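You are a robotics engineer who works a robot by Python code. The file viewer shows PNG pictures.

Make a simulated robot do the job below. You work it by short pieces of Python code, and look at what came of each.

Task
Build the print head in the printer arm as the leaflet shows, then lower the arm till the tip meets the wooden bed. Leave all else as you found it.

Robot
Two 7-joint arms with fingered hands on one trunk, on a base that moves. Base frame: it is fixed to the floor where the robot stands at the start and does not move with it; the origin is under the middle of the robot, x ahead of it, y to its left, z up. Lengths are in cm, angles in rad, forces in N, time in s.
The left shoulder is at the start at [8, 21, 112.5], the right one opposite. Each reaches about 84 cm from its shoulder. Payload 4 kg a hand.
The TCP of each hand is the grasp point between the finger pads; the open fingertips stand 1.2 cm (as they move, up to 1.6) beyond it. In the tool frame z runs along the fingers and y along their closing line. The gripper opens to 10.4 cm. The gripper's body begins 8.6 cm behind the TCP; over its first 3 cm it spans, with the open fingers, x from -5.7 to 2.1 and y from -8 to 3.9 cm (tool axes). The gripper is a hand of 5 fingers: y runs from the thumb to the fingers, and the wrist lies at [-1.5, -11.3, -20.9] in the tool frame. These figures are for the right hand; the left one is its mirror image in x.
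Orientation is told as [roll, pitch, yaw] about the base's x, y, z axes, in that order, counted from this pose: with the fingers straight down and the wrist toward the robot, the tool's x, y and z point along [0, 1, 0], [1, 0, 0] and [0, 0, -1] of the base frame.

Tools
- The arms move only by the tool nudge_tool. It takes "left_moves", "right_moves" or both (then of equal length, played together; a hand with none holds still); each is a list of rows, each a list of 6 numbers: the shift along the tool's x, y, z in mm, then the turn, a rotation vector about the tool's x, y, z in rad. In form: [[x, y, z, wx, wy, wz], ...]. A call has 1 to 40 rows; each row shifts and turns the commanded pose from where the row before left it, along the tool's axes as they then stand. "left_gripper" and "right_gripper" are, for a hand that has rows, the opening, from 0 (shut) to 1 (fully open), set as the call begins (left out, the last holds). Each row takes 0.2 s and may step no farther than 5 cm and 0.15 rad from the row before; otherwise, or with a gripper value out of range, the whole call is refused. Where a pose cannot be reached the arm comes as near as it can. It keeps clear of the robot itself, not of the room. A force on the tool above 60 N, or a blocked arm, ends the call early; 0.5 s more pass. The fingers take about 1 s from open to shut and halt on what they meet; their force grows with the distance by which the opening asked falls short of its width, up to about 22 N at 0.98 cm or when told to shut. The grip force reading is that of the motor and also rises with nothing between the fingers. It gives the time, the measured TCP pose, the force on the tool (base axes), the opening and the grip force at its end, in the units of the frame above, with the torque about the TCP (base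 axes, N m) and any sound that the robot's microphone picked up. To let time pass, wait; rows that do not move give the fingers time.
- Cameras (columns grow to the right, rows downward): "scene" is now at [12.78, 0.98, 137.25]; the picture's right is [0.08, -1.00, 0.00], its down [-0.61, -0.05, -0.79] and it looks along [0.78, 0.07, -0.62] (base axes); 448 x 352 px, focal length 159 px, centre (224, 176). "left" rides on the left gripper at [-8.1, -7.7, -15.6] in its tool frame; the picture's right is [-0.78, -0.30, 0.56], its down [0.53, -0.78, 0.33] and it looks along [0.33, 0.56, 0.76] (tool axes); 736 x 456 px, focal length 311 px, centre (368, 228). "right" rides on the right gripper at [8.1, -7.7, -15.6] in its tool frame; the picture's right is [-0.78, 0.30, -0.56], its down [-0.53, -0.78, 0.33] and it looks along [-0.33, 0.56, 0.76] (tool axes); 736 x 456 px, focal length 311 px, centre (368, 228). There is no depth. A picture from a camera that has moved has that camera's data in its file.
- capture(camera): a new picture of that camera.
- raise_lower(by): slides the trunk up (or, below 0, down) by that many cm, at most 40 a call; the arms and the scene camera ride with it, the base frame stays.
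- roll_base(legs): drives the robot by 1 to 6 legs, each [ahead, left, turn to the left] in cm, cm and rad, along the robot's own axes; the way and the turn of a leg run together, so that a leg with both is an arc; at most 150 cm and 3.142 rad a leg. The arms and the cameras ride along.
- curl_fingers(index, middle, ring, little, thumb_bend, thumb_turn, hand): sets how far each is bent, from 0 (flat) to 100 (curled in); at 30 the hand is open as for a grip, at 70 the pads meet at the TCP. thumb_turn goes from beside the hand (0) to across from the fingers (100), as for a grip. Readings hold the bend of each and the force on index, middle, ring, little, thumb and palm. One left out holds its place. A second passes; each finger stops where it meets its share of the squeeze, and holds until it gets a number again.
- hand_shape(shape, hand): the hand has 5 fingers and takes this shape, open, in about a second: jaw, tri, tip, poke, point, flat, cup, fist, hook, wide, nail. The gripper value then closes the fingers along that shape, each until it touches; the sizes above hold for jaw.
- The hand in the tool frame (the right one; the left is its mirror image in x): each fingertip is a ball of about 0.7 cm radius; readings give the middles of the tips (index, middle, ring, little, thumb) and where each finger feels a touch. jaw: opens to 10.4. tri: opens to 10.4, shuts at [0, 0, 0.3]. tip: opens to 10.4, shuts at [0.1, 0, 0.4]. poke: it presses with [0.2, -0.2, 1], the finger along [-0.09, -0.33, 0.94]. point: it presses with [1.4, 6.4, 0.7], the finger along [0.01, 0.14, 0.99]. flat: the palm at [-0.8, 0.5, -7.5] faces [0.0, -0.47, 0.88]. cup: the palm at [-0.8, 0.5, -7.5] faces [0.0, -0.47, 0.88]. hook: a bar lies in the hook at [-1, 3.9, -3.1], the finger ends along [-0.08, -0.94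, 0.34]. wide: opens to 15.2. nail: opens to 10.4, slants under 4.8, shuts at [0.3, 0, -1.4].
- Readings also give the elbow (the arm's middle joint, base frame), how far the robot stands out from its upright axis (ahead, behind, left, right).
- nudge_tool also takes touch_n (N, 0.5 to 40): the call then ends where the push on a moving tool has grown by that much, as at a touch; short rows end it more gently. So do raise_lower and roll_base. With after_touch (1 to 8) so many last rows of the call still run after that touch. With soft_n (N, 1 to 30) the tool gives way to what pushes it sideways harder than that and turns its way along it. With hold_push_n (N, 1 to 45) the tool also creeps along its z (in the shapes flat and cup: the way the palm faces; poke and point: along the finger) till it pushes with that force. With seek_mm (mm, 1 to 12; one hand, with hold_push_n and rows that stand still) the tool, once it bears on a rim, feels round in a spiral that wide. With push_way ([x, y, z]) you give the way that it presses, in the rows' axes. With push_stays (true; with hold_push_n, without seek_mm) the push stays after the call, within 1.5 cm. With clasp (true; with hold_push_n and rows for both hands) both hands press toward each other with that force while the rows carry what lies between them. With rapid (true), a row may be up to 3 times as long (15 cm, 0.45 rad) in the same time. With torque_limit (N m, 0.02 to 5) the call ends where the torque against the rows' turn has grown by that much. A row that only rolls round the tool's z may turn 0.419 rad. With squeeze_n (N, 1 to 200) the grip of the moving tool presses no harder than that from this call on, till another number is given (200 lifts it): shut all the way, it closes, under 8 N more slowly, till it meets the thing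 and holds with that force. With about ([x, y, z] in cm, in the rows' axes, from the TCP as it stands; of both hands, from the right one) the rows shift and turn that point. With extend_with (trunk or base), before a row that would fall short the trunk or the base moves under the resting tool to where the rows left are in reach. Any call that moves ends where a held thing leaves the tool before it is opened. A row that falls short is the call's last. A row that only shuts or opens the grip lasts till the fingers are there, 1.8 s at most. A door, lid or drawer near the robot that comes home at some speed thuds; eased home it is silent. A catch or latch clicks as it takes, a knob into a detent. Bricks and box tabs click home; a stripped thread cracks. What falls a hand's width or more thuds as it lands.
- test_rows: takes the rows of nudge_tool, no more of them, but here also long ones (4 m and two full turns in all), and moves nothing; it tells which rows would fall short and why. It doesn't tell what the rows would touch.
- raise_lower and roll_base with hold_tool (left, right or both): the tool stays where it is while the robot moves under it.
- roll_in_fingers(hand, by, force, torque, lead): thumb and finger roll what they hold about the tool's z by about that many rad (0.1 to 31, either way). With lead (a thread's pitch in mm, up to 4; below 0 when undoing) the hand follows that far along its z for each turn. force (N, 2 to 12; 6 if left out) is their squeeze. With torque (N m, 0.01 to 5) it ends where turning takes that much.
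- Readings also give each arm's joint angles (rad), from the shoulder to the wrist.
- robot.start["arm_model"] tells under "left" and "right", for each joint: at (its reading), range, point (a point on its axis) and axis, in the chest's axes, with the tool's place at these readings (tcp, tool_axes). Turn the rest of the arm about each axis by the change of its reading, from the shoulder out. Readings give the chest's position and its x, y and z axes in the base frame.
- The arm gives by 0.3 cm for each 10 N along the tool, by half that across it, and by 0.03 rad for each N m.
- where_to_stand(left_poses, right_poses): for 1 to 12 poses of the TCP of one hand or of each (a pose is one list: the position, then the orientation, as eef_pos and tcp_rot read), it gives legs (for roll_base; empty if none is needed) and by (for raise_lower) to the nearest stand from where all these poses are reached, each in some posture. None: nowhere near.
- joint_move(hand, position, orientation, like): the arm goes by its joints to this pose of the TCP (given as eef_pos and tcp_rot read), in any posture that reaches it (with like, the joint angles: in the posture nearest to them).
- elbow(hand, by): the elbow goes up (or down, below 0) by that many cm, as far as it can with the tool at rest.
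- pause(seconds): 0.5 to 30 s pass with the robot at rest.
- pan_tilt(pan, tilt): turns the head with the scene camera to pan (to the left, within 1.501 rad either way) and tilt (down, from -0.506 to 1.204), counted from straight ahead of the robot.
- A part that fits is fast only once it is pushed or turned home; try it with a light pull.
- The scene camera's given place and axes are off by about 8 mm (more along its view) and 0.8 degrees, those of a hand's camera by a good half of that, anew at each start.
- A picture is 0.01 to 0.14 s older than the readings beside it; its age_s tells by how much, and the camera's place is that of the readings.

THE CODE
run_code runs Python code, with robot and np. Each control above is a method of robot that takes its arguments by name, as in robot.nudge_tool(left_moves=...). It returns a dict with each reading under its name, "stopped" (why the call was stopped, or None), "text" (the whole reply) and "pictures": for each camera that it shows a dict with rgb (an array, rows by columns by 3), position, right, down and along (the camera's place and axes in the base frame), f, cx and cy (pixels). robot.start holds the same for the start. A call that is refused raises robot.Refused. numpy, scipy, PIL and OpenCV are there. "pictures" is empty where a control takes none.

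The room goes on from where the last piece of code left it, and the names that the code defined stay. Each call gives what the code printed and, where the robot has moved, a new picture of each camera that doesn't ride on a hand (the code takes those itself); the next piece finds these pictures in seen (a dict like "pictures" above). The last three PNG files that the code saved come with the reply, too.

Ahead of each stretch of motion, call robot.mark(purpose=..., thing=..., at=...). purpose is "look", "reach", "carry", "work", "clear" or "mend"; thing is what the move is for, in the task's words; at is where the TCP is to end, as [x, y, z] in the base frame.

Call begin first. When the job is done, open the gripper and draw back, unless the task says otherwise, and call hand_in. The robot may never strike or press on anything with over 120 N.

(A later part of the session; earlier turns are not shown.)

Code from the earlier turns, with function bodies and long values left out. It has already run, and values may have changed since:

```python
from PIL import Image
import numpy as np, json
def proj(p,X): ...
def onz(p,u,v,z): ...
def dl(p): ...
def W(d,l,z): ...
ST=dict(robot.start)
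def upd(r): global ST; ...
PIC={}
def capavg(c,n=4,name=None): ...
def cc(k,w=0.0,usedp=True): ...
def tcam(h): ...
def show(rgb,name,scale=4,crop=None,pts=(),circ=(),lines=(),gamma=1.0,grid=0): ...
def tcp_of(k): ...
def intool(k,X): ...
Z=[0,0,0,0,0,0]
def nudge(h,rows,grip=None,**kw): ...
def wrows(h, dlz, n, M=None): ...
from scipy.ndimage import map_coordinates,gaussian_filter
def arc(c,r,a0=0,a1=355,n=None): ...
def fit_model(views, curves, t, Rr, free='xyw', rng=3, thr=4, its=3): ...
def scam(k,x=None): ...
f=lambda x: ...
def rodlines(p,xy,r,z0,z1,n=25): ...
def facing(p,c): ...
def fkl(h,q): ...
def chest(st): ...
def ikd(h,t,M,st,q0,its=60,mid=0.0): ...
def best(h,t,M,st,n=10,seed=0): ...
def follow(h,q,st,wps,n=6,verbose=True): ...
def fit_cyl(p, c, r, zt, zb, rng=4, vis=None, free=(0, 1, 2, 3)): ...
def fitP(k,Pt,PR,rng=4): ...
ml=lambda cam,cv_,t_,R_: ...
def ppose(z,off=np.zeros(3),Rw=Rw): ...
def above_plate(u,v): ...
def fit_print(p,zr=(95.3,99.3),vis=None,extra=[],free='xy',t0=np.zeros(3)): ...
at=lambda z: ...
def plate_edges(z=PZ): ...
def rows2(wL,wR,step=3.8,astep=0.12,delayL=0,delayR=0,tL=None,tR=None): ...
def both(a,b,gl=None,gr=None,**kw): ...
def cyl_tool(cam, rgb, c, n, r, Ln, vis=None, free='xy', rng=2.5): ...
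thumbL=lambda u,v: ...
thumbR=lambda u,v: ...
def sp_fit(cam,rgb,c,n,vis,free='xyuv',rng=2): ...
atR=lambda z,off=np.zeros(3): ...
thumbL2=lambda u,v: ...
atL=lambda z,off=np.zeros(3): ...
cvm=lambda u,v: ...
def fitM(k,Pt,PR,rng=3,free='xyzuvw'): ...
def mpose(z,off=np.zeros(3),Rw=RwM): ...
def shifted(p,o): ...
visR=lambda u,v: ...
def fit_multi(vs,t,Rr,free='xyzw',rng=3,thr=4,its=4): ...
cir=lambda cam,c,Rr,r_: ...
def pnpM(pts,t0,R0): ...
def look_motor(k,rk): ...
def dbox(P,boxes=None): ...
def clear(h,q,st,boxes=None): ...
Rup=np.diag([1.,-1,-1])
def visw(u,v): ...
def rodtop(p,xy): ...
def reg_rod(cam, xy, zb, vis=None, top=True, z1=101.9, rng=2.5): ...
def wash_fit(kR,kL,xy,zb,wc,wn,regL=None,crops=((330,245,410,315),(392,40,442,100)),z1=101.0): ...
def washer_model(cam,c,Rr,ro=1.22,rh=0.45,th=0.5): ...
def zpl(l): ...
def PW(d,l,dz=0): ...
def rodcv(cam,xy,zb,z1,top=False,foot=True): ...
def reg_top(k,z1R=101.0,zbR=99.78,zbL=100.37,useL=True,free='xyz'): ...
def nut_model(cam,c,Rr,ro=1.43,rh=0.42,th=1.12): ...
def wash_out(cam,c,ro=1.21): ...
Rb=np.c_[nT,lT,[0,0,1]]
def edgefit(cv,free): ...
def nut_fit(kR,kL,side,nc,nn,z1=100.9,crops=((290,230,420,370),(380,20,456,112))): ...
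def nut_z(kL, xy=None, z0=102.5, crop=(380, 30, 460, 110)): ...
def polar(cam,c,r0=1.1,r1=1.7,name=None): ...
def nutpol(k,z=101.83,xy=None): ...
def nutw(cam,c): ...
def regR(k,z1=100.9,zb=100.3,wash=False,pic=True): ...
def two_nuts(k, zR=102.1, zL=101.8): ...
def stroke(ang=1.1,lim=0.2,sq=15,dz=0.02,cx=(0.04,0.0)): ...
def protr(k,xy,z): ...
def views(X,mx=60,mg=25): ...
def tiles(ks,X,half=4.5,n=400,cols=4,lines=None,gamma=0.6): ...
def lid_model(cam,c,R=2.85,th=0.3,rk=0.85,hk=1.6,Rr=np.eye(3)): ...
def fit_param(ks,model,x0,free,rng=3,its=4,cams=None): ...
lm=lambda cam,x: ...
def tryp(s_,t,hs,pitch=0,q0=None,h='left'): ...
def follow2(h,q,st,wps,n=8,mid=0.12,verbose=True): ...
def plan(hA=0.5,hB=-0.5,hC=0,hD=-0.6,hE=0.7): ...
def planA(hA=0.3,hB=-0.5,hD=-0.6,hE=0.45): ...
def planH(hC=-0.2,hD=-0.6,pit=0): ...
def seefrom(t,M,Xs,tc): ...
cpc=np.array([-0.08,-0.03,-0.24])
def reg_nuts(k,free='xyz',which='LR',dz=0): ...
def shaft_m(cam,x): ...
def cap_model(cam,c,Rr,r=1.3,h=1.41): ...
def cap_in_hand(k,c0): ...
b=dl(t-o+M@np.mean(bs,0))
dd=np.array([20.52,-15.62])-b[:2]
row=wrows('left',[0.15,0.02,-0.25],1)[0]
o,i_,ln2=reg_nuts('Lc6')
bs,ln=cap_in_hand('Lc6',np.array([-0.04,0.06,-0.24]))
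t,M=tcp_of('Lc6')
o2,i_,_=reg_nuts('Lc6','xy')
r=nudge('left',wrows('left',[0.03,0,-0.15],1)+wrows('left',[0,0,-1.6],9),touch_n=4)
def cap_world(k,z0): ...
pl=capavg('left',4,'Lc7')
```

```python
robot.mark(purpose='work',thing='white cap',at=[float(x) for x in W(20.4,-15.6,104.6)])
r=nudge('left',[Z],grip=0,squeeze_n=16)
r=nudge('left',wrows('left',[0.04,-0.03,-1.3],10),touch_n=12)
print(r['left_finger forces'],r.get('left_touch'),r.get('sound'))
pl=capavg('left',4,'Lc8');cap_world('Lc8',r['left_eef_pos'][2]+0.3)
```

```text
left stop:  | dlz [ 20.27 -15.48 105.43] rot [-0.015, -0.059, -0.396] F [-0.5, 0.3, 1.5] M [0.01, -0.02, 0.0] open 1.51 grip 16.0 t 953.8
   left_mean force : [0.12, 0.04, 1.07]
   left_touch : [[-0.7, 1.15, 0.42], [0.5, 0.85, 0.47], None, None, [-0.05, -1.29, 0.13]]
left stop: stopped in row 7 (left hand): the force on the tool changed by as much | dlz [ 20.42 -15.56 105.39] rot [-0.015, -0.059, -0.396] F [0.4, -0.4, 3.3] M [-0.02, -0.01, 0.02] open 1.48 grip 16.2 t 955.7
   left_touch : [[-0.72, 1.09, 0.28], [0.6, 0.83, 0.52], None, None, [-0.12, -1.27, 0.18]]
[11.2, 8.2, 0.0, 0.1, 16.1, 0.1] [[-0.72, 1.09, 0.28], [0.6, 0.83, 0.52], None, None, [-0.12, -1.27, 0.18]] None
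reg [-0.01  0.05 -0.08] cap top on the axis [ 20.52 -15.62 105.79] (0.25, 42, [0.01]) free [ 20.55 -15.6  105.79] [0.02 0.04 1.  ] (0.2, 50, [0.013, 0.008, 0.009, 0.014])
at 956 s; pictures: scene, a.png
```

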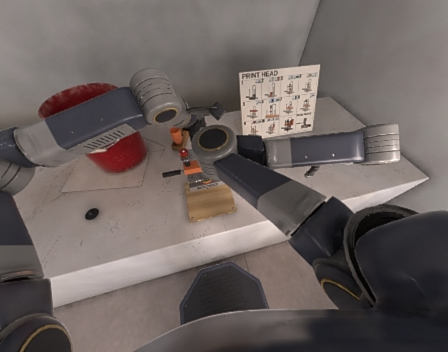

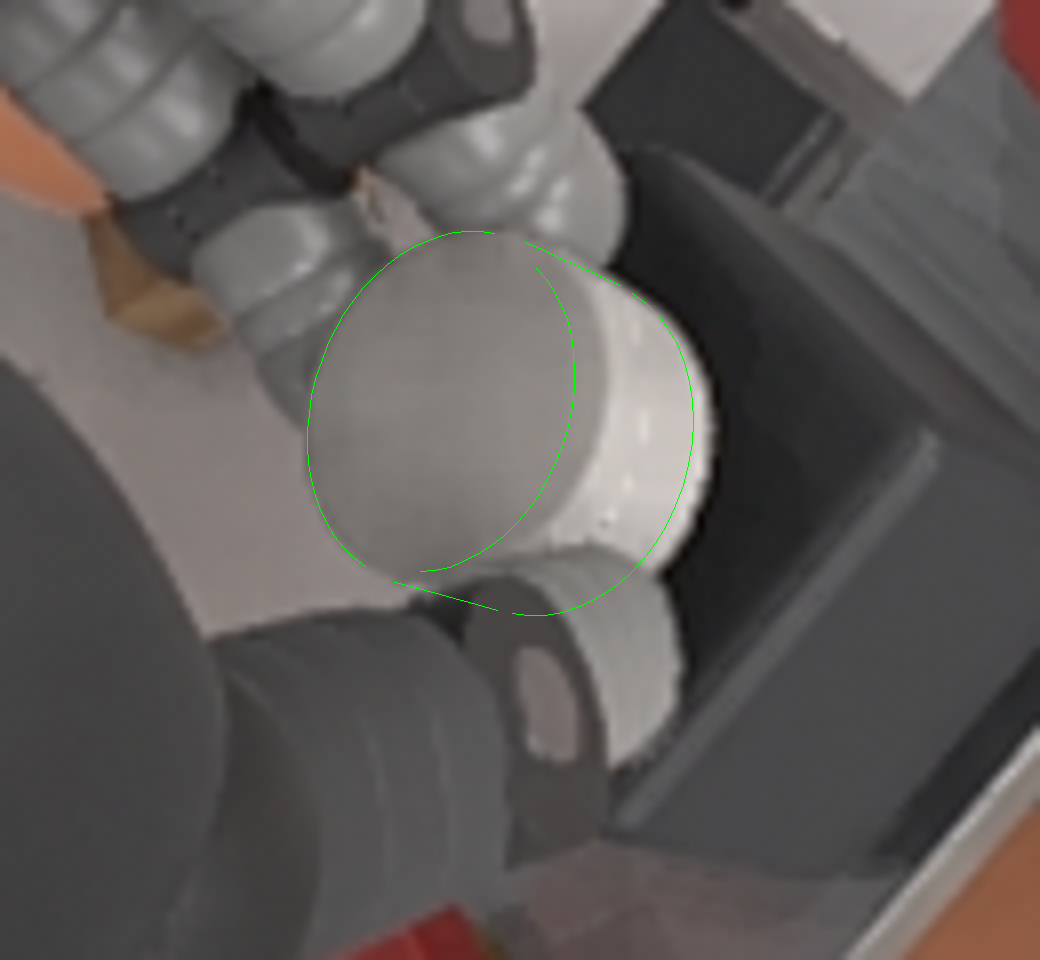

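```python
o,i_,ln2=reg_nuts('Lc8');cam=shifted(cc('Lc8',0.3),o)
im=Image.new('RGB',(1600,800))
for i,(z0,fr) in enumerate(((105.55,'xyuv'),(105.6,'zuv'))):
    c0=W(20.52,-15.62,z0);res=fit_model([(cam,cam['rgb'],None)],cap_model(cam,c0,np.eye(3)),c0,np.eye(3),free=fr,rng=3.5,its=6,thr=2)
    print(dl(res[0]),(res[1][:,2]@Rb).round(3),dl(res[0]-1.41*res[1][:,2]),res[2:],intool('Lc8',res[0]+o).round(2))
    u=proj(cam,res[0][None])[0]
    im.paste(show(cam['rgb'],None,8,(int(u[0])-40,int(u[1])-45,int(u[0])+60,int(u[1])+55),gamma=0.7,lines=ml(cam,cap_model(cam,c0,np.eye(3)),res[0],res[1])),(800*i,0))
im.save('a.png')
P11=W(55,-75,76);print(views(P11,60,20))
show(PIC['RA']['rgb'],'b.png',12,(305,290,410,370),gamma=1.0)
show(PIC['RS0']['rgb'],'c.png',10,(240,110,380,210),gamma=1.0)
```

```text
[ 20.54 -15.67 105.55] [-0.04 -0.05  1.  ] [ 20.59 -15.61 104.14] (0.14, 57, [0.007, 0.005, 0.007, 0.009]) [-0.02  0.17 -0.19]
[ 20.52 -15.62 105.56] [-0.04 -0.    1.  ] [ 20.57 -15.62 104.15] (0.3, 52, [0.012, 0.007, 0.011]) [ 0.01  0.13 -0.2 ]
[(25, 'RS1', [484.0, 167.0], 27), (27, 'RS0', [441.0, 197.0], 35), (38, 'RB', [117.0, 308.0], 39), (39, 'RA', [361.0, 327.0], 37), (43, 'RW6', [635.0, 238.0], 13), (43, 'RW7', [620.0, 242.0], 14), (50, 'RW3', [646.0, 178.0], 9), (51, 'RW2', [634.0, 182.0], 10), (51, 'RW4', [616.0, 189.0], 12), (52, 'RQ2', [692.0, 414.0], 10), (53, 'RQ3', [665.0, 409.0], 13), (55, 'RW1', [549.0, 209.0], 21), (55, 'RQ1', [587.0, 391.0], 20)]
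at 956 s; pictures: a.png, b.png, c.png
```

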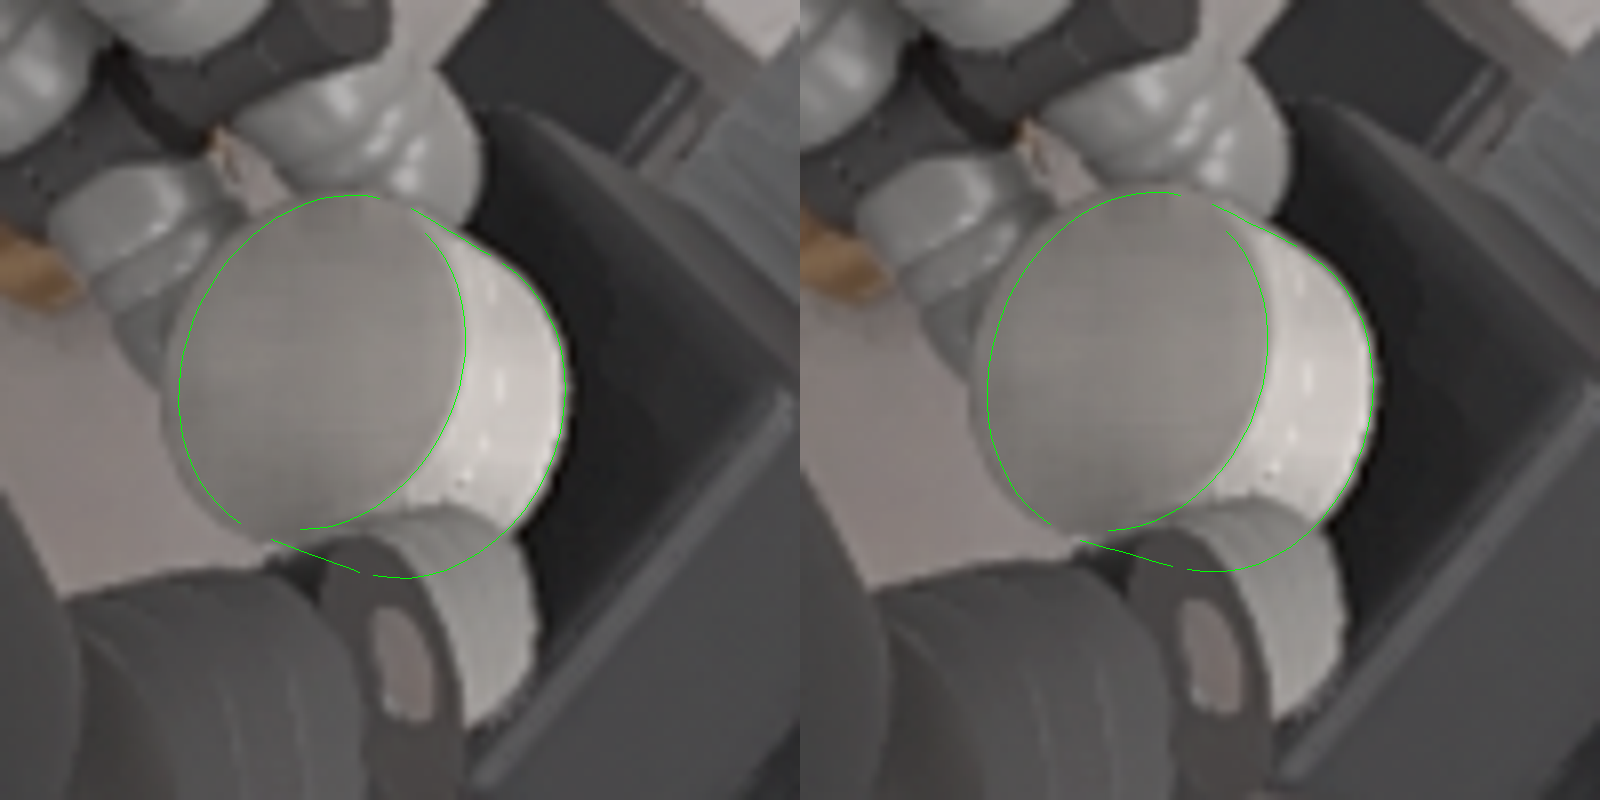

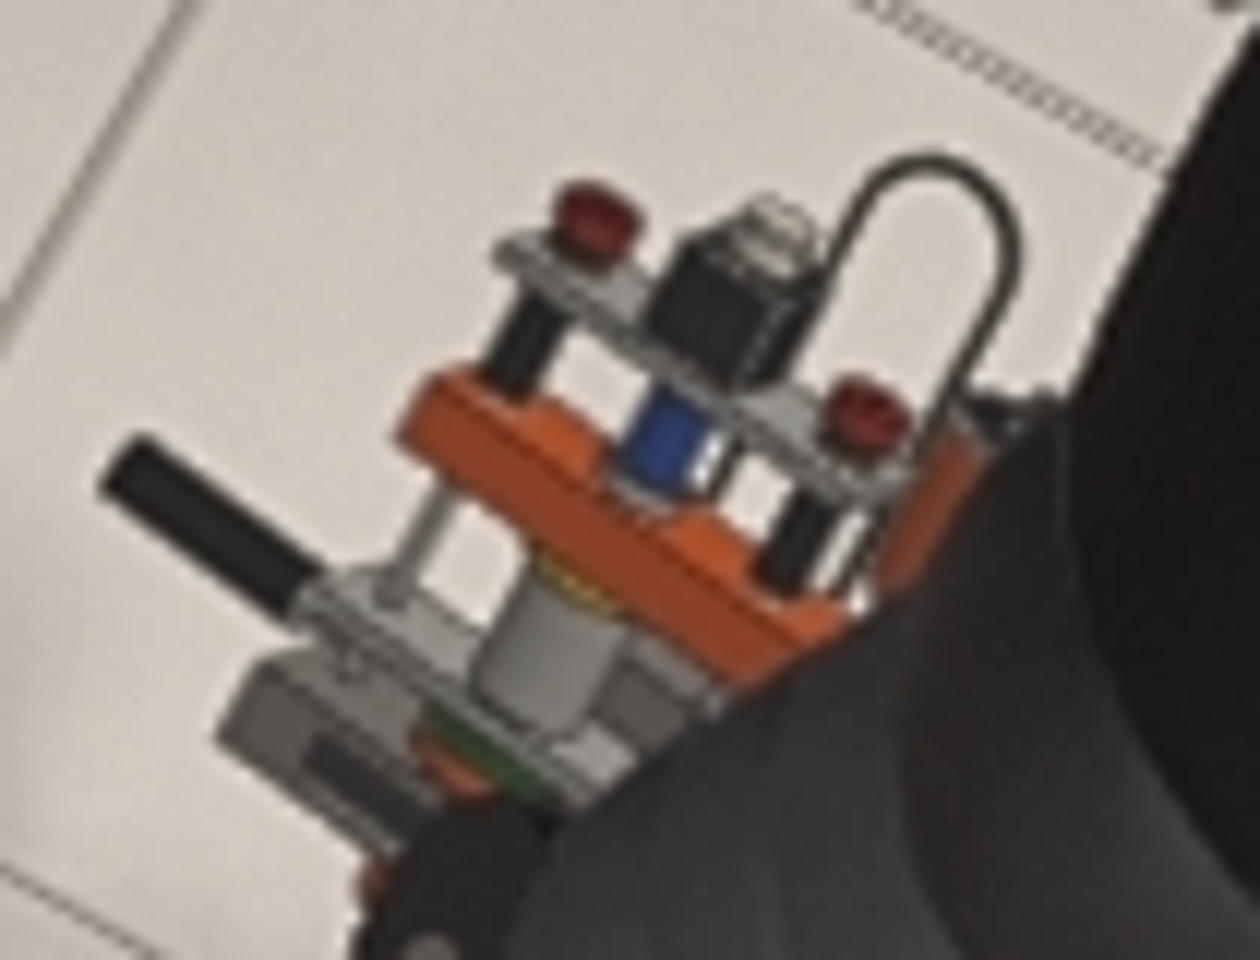

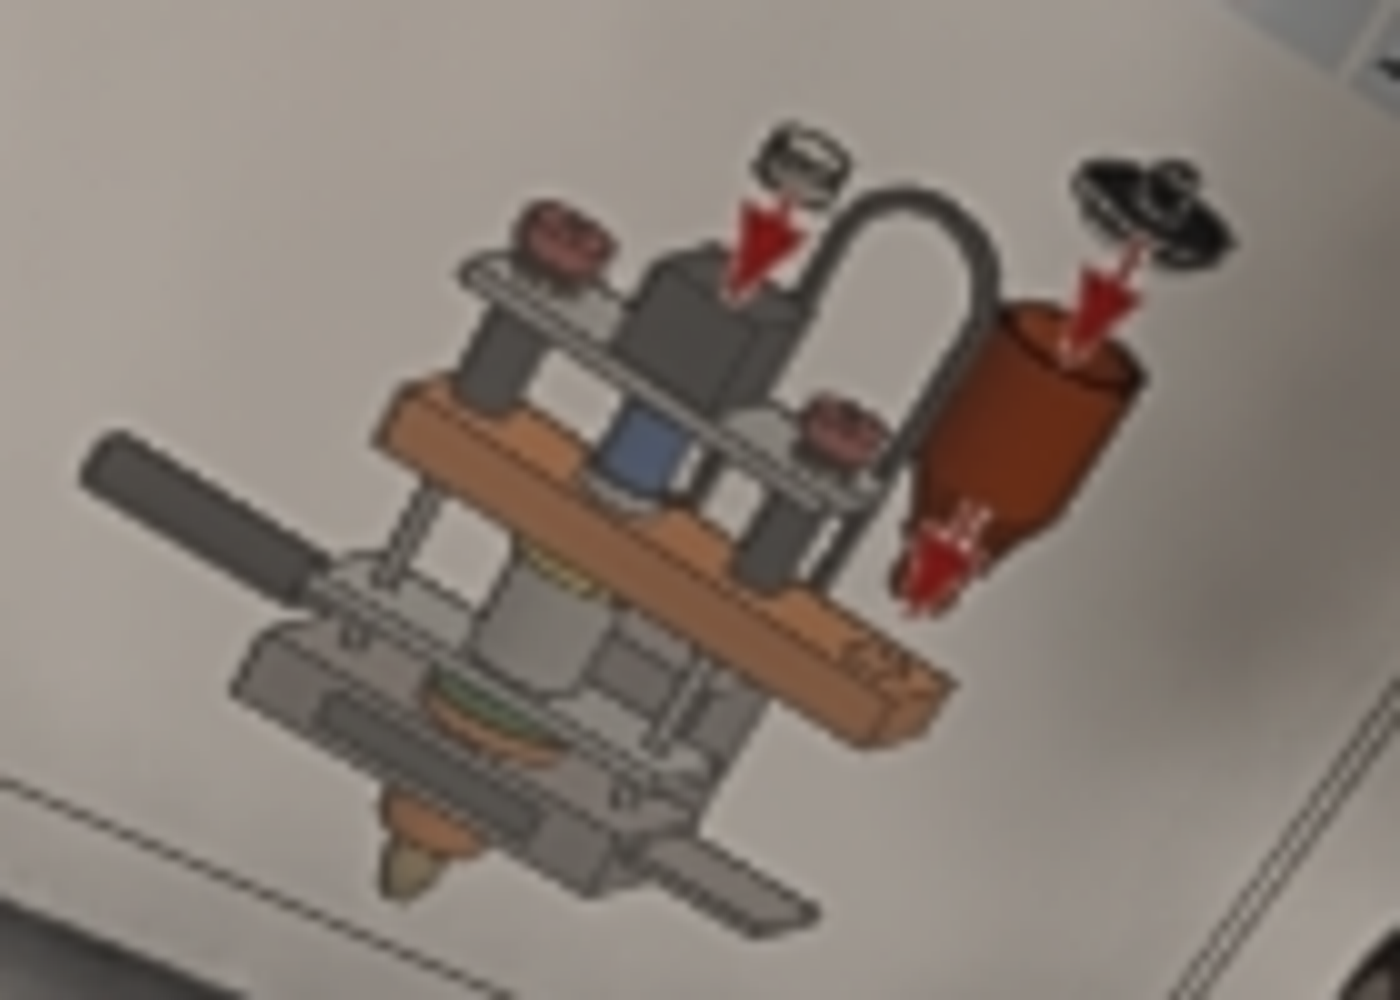

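```python
def chroma(rgb,k=6):
    a=np.asarray(rgb,float);m=a.mean(2,keepdims=True);return m+k*gaussian_filter(a-m,(0.5,0.5,0))
im=Image.new('RGB',(1800,600))
for i,(k,z0) in enumerate((('Lc6',106.37),('Lc7',105.7),('Lc8',105.62))):
    o,i_,ln2=reg_nuts(k);cam=shifted(cc(k,0.3),o);rgb=chroma(cam['rgb'])
    for fr in ('xyuv','xyzuv'):
        c0=W(20.52,-15.62,z0);res=fit_model([(cam,rgb,None)],cap_model(cam,c0,np.eye(3),r=1.31),c0,np.eye(3),free=fr,rng=3,its=6,thr=3)
        print(k,fr,dl(res[0]),(res[1][:,2]@Rb).round(3),dl(res[0]-1.41*res[1][:,2]),res[2:4],intool(k,res[0]+o).round(2))
    u=proj(cam,res[0][None])[0]
    im.paste(show(rgb.clip(0,255),None,8,(int(u[0])-30,int(u[1])-35,int(u[0])+45,int(u[1])+40),gamma=0.8,lines=ml(cam,cap_model(cam,c0,np.eye(3),r=1.31),res[0],res[1])),(600*i,0))
im.save('a.png')
s=capavg('scene',4,'Sc8');sc=scam('Sc8');u=proj(sc,W(20.5,-15.6,104)[None])[0];show(s['rgb'],'b.png',12,(u[0]-35,u[1]-30,u[0]+35,u[1]+40))
pr=capavg('right',3,'Rc8');print(proj(cc('Rc8',0.3),W(20.5,-15.6,104)[None]))
```

```text
Lc6 xyuv [ 20.47 -15.61 106.37] [ 0.01 -0.02  1.  ] [ 20.45 -15.58 104.96] (0.13, 63) [-0.04  0.09 -0.23]
Lc6 xyzuv [ 20.21 -15.69 106.75] [ 0.01 -0.04  1.  ] [ 20.2  -15.64 105.34] (0.13, 78) [-0.22 -0.08 -0.63]
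Lc7 xyuv [ 20.52 -15.56 105.7 ] [ 0.01 -0.01  1.  ] [ 20.5  -15.55 104.29] (0.14, 63) [-0.01  0.13 -0.21]
Lc7 xyzuv [ 20.2  -15.66 106.17] [ 0.   -0.03  1.  ] [ 20.2  -15.62 104.76] (0.13, 81) [-0.23 -0.09 -0.69]
Lc8 xyuv [ 20.5  -15.68 105.62] [-0.03 -0.05  1.  ] [ 20.54 -15.61 104.21] (0.13, 57) [-0.05  0.14 -0.26]
Lc8 xyzuv [ 20.18 -15.79 106.12] [-0.04 -0.07  1.  ] [ 20.23 -15.69 104.71] (0.12, 73) [-0.28 -0.08 -0.77]
[[-1656.15 -1659.58]]
at 956 s; pictures: a.png, b.png
```

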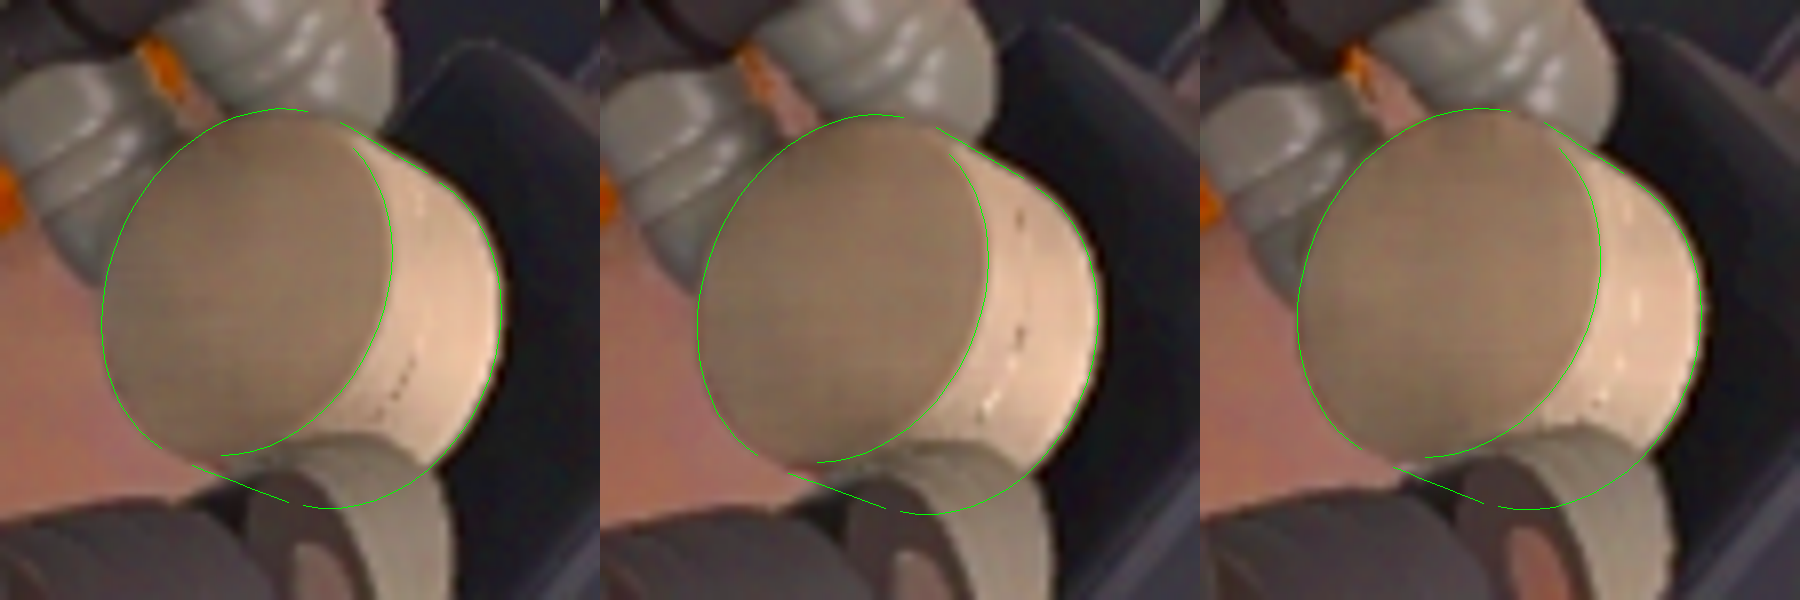

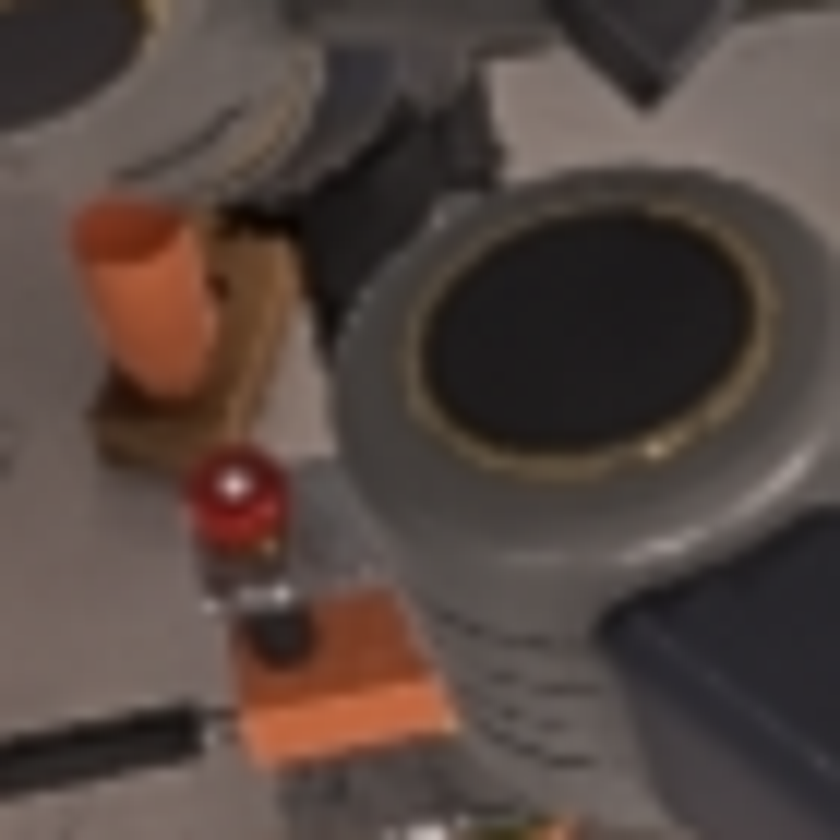

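```python
tl=tcam('left')
for k in ('Lc2','Lc3','Lc4','Lc5','Lc6','Lc7','Lc8'):
    rgb=chroma(PIC[k]['rgb'])
    c0=np.array([-0.08,0.03,-0.3]);res=fit_model([(tl,rgb,None)],cap_model(tl,c0,Rup,r=1.31),c0,Rup,free='xyzuv',rng=3,its=6,thr=3)
    print(k,res[0].round(2),(-res[1][:,2]).round(3),res[2:4])
im=Image.new('RGB',(1800,600))
for i,k in enumerate(('Lc3','Lc6','Lc8')): im.paste(show(chroma(PIC[k]['rgb'],3).clip(0,255),None,7,(325,240,410,325),gamma=0.8),(600*i,0))
im.save('a.png');print(dl(np.array(ST['right_elbow'])),ST['right_joint angles'])
```

```text
Lc2 [-0.13  0.04 -0.39] [-0.01 -0.01  1.  ] (0.12, 83)
Lc3 [-0.12 -0.08 -0.35] [-0.   -0.01  1.  ] (0.13, 82)
Lc4 [-0.21 -0.08 -0.6 ] [ 0.04 -0.06  1.  ] (0.13, 76)
Lc5 [-0.22 -0.08 -0.62] [ 0.04 -0.06  1.  ] (0.13, 78)
Lc6 [-0.24 -0.1  -0.66] [ 0.04 -0.08  1.  ] (0.13, 77)
Lc7 [-0.24 -0.09 -0.71] [ 0.04 -0.07  1.  ] (0.13, 77)
Lc8 [-0.29 -0.1  -0.78] [ 0.08 -0.04  1.  ] (0.13, 73)
[  3.57 -18.   115.28] [-0.417, 1.527, 1.435, 2.239, -0.972, -1.651, -1.454]
at 956 s; pictures: a.png
```

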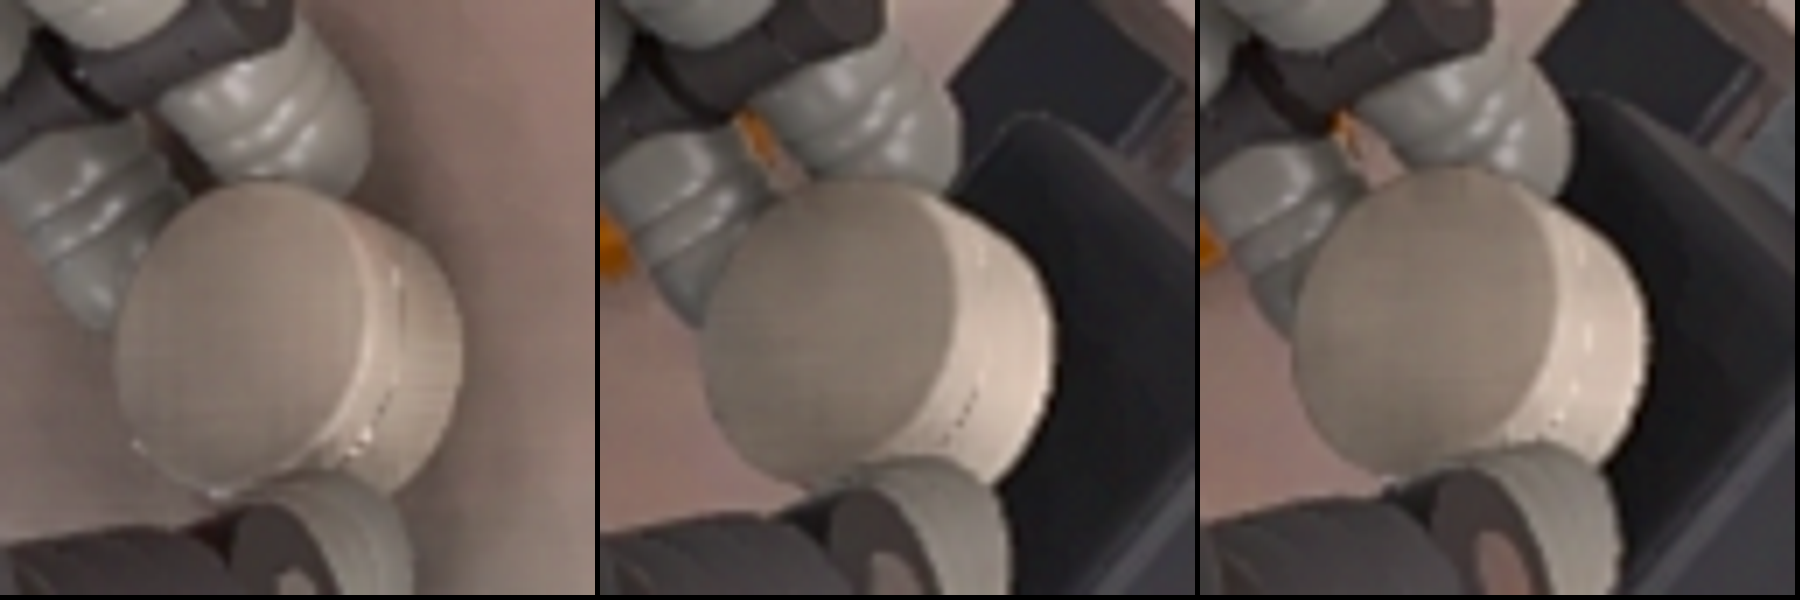

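```python
robot.mark(purpose='mend',thing='white cap',at=[float(x) for x in W(20.6,-15.52,104.6)])
row=wrows('left',[0.18,0.05,0.05],1)[0];row[3:]=[0.01,-0.03,0]
r=nudge('left',wrows('left',[0,0,0.35],1)+[row,Z],grip=0,squeeze_n=12,about=[-0.15,-0.05,0.8])
def cap_pose(k,zin=None):
    o,i_,_=reg_nuts(k);t,M=tcp_of(k);rgb=chroma(PIC[k]['rgb'])
    c0=np.array([-0.2,-0.05,-0.6]);res=fit_model([(tl,rgb,None)],cap_model(tl,c0,Rup,r=1.32),c0,Rup,free='xyzuv' if zin is None else 'xyuv',rng=3,its=6,thr=3)
    c=res[0];n=-res[1][:,2];print(k,'in hand',c.round(2),n.round(3),res[2:4],'top',dl(t-o+M@c),'bottom',dl(t-o+M@(c+1.41*n)),'axis',((M@n)@Rb).round(3),'reg',(o@Rb).round(2))
    show(PIC[k]['rgb'],'a.png',7,(315,230,445,345),gamma=0.8,lines=ml(tl,cap_model(tl,c0,Rup,r=1.32),res[0],res[1]))
    return dl(t-o+M@(c+1.41*n))
pl=capavg('left',4,'Lc9')
for k in ('Lc3','Lc7','Lc8','Lc9'):
    try: b=cap_pose(k)
    except Exception as e: print(k,e)
```

```text
left stop:  | dlz [ 20.63 -15.55 105.61] rot [-0.04, -0.047, -0.396] F [-0.1, 0.3, -0.4] M [0.04, -0.01, 0.01] open 1.43 grip 12.1 t 956.7
   left_touch : [[-0.77, 1.11, 0.5], [0.43, 0.89, 0.53], None, None, [-0.11, -1.39, 0.21]]
Lc3 in hand [-0.07 -0.03 -0.26] [-0.   -0.01  1.  ] (0.15, 83) top [21.67 29.12 71.59] bottom [21.64 29.11 70.18] axis [-0.02 -0.   -1.  ] reg [0. 0. 0.]
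Lc7 in hand [-0.19 -0.05 -0.62] [ 0.04 -0.08  1.  ] (0.14, 79) top [ 20.26 -15.64 106.1 ] bottom [ 20.25 -15.6  104.69] axis [-0.01  0.03 -1.  ] reg [-0.04  0.07 -0.06]
Lc8 in hand [-0.23 -0.05 -0.68] [ 0.08 -0.04  1.  ] (0.12, 72) top [ 20.24 -15.76 106.03] bottom [ 20.29 -15.68 104.62] axis [ 0.04  0.06 -1.  ] reg [-0.01  0.05 -0.08]
Lc9 in hand [-0.21 -0.07 -0.67] [ 0.06 -0.04  1.  ] (0.13, 74) top [ 20.37 -15.66 106.28] bottom [ 20.39 -15.64 104.87] axis [ 0.01  0.01 -1.  ] reg [-0.03  0.08 -0.03]
at 957 s; pictures: scene, a.png
```

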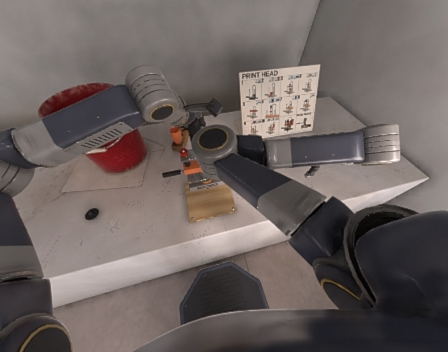

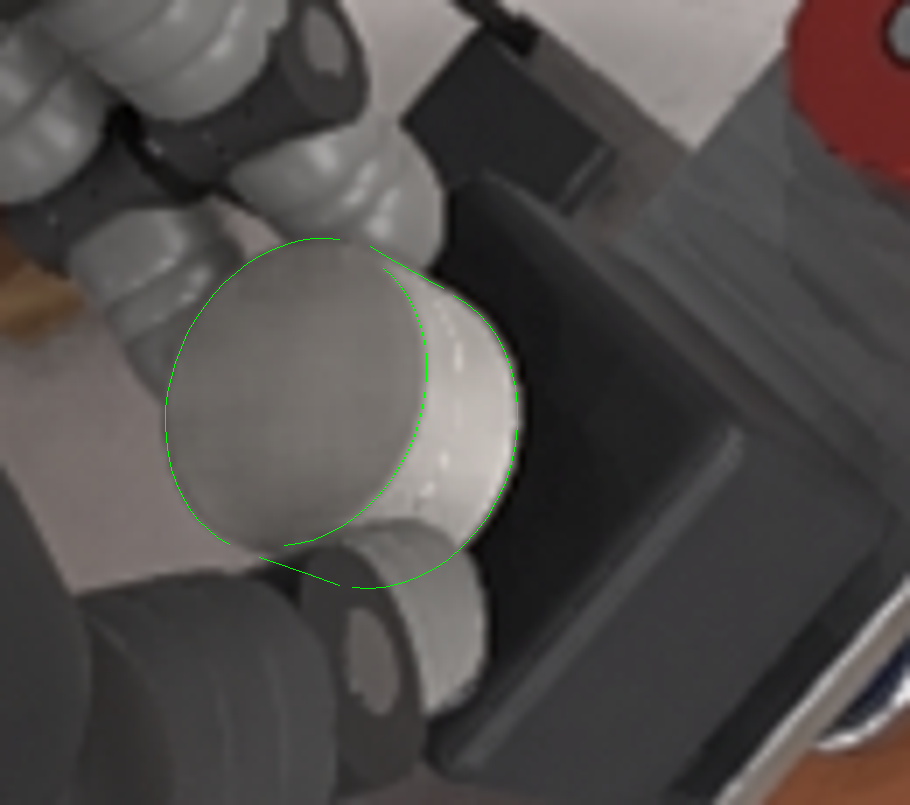

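```python
r=nudge('left',wrows('left',[0.11,0.02,-0.05],1)+wrows('left',[0,0,-1.3],10),touch_n=5)
print(r['left_finger forces'],r.get('left_touch'),r.get('sound'))
pl=capavg('left',4,'Lc10');b=cap_pose('Lc10')
```

```text
left stop:  | dlz [ 20.62 -15.48 104.42] rot [-0.043, -0.05, -0.395] F [-2.2, 0.0, 5.8] M [-0.04, 0.09, -0.03] open 1.14 grip 12.4 t 959.4
[0.1, 0.0, 0.0, 0.0, 0.1, 0.1] None None
Lc10 in hand [-0.2   0.07 -0.41] [ 0.11 -0.09  0.99] (0.33, 34) top [ 20.52 -15.68 104.87] bottom [ 20.51 -15.57 103.47] axis [-0.01  0.08 -1.  ] reg [-0.04 -0.   -0.07]
at 959 s; pictures: scene, a.png
```

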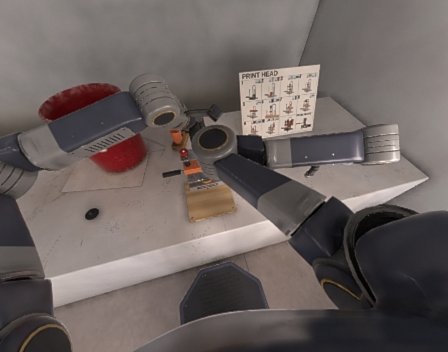

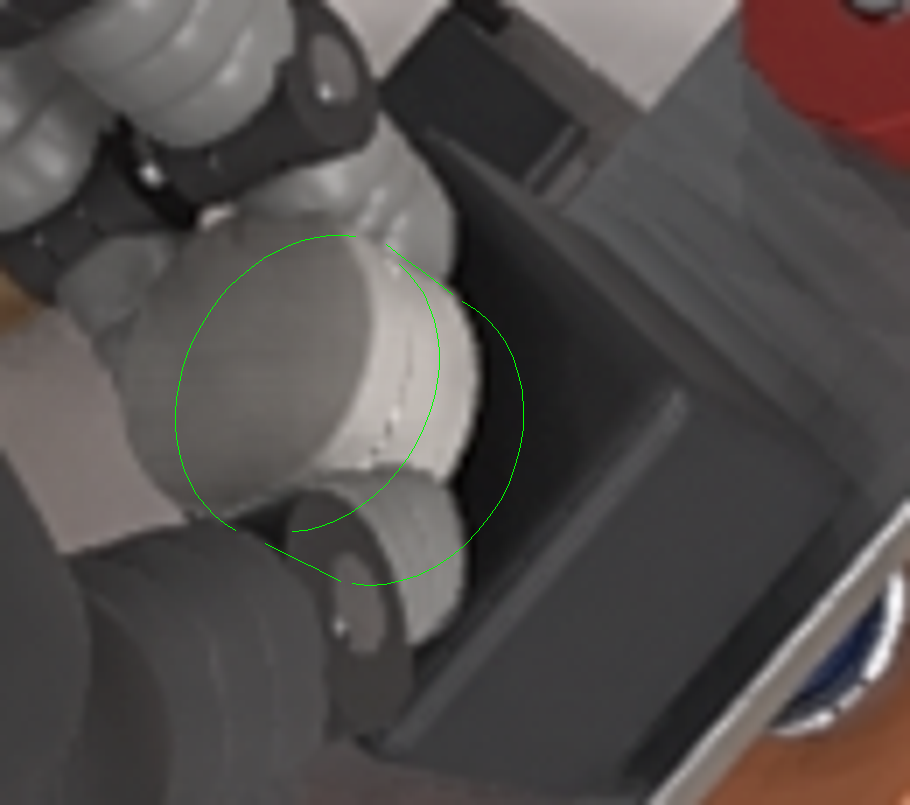

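```python
print(r['text'])
o,i_,_=reg_nuts('Lc10');t,M=tcp_of('Lc10');rgb=chroma(PIC['Lc10']['rgb'])
im=Image.new('RGB',(1600,800))
for i,z0 in enumerate((-1.1,-1.5)):
    c0=onz(tl,350.5,283,z0);res=fit_model([(tl,rgb,None)],cap_model(tl,c0,Rup,r=1.32),c0,Rup,free='xyzuv',rng=3,its=7,thr=3)
    c=res[0];n=-res[1][:,2];print('in hand',c.round(2),n.round(3),res[2:4],'top',dl(t-o+M@c),'bottom',dl(t-o+M@(c+1.41*n)),'axis',((M@n)@Rb).round(3))
    im.paste(show(PIC['Lc10']['rgb'],None,8,(312,240,412,340),gamma=0.8,lines=ml(tl,cap_model(tl,c0,Rup,r=1.32),res[0],res[1]) if i else ()),(800*i,0))
im.save('a.png')
for f_ in r['left_fingertips']: print(dl(t-o+M@np.array(f_)))
```

```text
time_s: 959.4
left_eef_pos: [69.88, 9.6, 104.42]
left_tcp_rot: [-0.043, -0.05, -0.037]
left_force: [-2.2, 0.0, 5.8]
left_moment: [-0.04, 0.09, -0.03]
left_opening: 1.14
left_finger_force: 12.4
left_shape: tri
left_bend: [66.0, 69.0, 100.0, 100.0, 64.0, 100.0]
left_finger forces: [0.1, 0.0, 0.0, 0.0, 0.1, 0.1]
left_fingertips: [[-1.02, 1.08, 0.45], [0.96, 0.88, 0.25], [2.55, -0.48, -6.55], [3.69, -0.44, -6.98], [-0.08, -1.3, 0.22]]
left_joint angles: [0.302, 1.681, -1.384, 1.628, 1.143, -1.314, 0.993]
left_elbow: [42.68, 38.33, 119.45]
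right_eef_pos: [67.36, -26.34, 97.85]
right_tcp_rot: [-0.001, 0.001, 0.054]
right_force: [0.3, -0.2, 0.5]
right_moment: [0.02, 0.01, 0.03]
right_opening: 4.12
right_finger_force: 0.0
right_shape: tip
right_bend: [53.0, 93.0, 95.0, 96.0, 54.0, 100.0]
right_finger forces: [0.0, 0.1, 0.1, 0.0, 0.0, 0.0]
right_fingertips: [[-0.05, 2.87, 0.38], [-0.82, -0.44, -4.77], [-2.56, -0.71, -5.59], [-3.68, -0.81, -6.21], [0.01, -2.89, 0.26]]
right_joint angles: [-0.417, 1.527, 1.436, 2.239, -0.97, -1.649, -1.454]
right_elbow: [54.79, 1.27, 115.28]
left joints allow a turn about the tool's z of: [2.269, -0.524]
trunk travel left (down, up): [-54.2, 29.8]
robot x, y, heading: [20.25, -3.96, 0.35]
stands out: [56.6, 27.0, 37.9, 43.9]
chest position: [20.41, -3.83, 116.58]
chest axes: [[0.9387, 0.3446, -0.002], [-0.3446, 0.9387, 0.0001], [0.0019, 0.0006, 1.0]]
head pan, tilt: [-0.25, 0.949]
in hand [-0.14  0.23 -1.1 ] [ 0.02 -0.09  1.  ] (0.22, 69) top [ 20.68 -15.64 105.56] bottom [ 20.61 -15.66 104.15] axis [-0.05 -0.01 -1.  ]
in hand [-0.14  0.23 -1.09] [ 0.02 -0.09  1.  ] (0.23, 69) top [ 20.68 -15.64 105.56] bottom [ 20.62 -15.65 104.15] axis [-0.05 -0.01 -1.  ]
[ 21.17 -16.87 104.09]
[ 21.74 -14.96 104.2 ]
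[ 20.91 -12.57 110.85]
[ 21.37 -11.51 111.23]
[ 19.33 -15.08 104.17]
at 959 s; pictures: a.png
```

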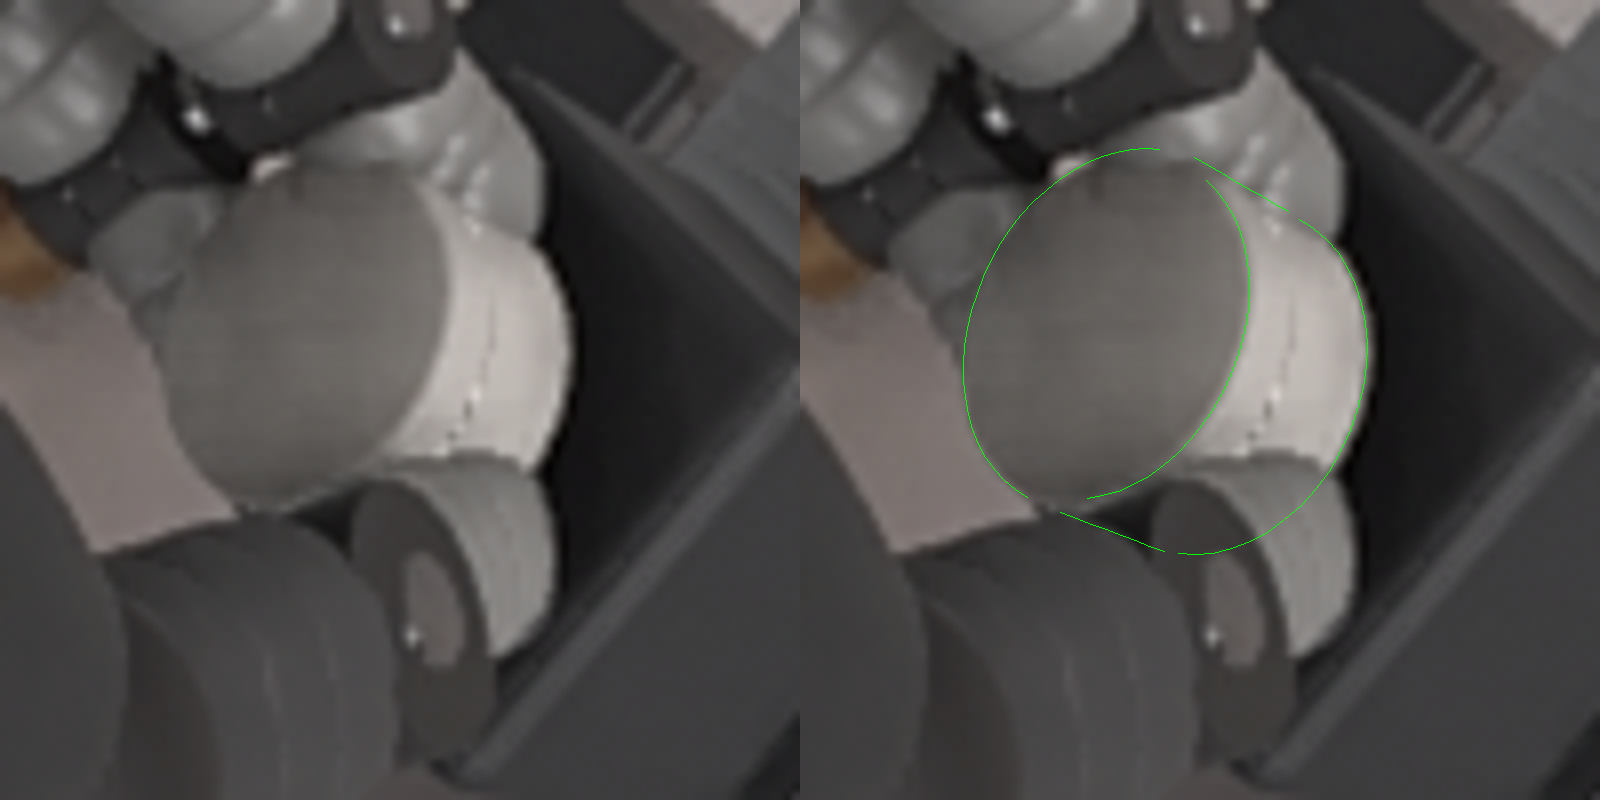

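```python
r=upd(robot.pause(seconds=0.5));print('\n'.join(l_ for l_ in r['text'].split('\n') if l_.startswith(('left','time','sound','stop'))))
pl=capavg('left',4,'Lc11')
im=Image.new('RGB',(1600,800))
for i,k in enumerate(('Lc9','Lc11')): im.paste(show(PIC[k]['rgb'],None,7,(305,225,419,339),gamma=0.7),(800*i,0))
im.save('a.png')
```

```text
time_s: 959.9
left_eef_pos: [69.87, 9.56, 104.39]
left_tcp_rot: [-0.041, -0.049, -0.036]
left_force: [-0.7, -0.3, 3.0]
left_mean force: [-1.17, 0.29, 5.88]
left_moment: [0.01, 0.1, 0.04]
left_opening: 1.14
left_finger_force: 11.9
left_shape: tri
left_bend: [65.0, 70.0, 100.0, 100.0, 64.0, 100.0]
left_finger forces: [5.8, 6.2, 0.0, 0.1, 9.7, 0.0]
left_fingertips: [[-1.01, 1.23, 0.52], [0.89, 0.85, 0.35], [2.55, -0.48, -6.55], [3.69, -0.44, -6.98], [-0.08, -1.3, 0.22]]
left_touch: [[-0.95, 1.09, 0.36], [0.85, 0.77, 0.33], -, -, [-0.1, -1.09, 0.25]]
left_joint angles: [0.302, 1.681, -1.384, 1.627, 1.143, -1.316, 0.991]
left_elbow: [42.68, 38.33, 119.45]
at 960 s; pictures: scene, a.png
```

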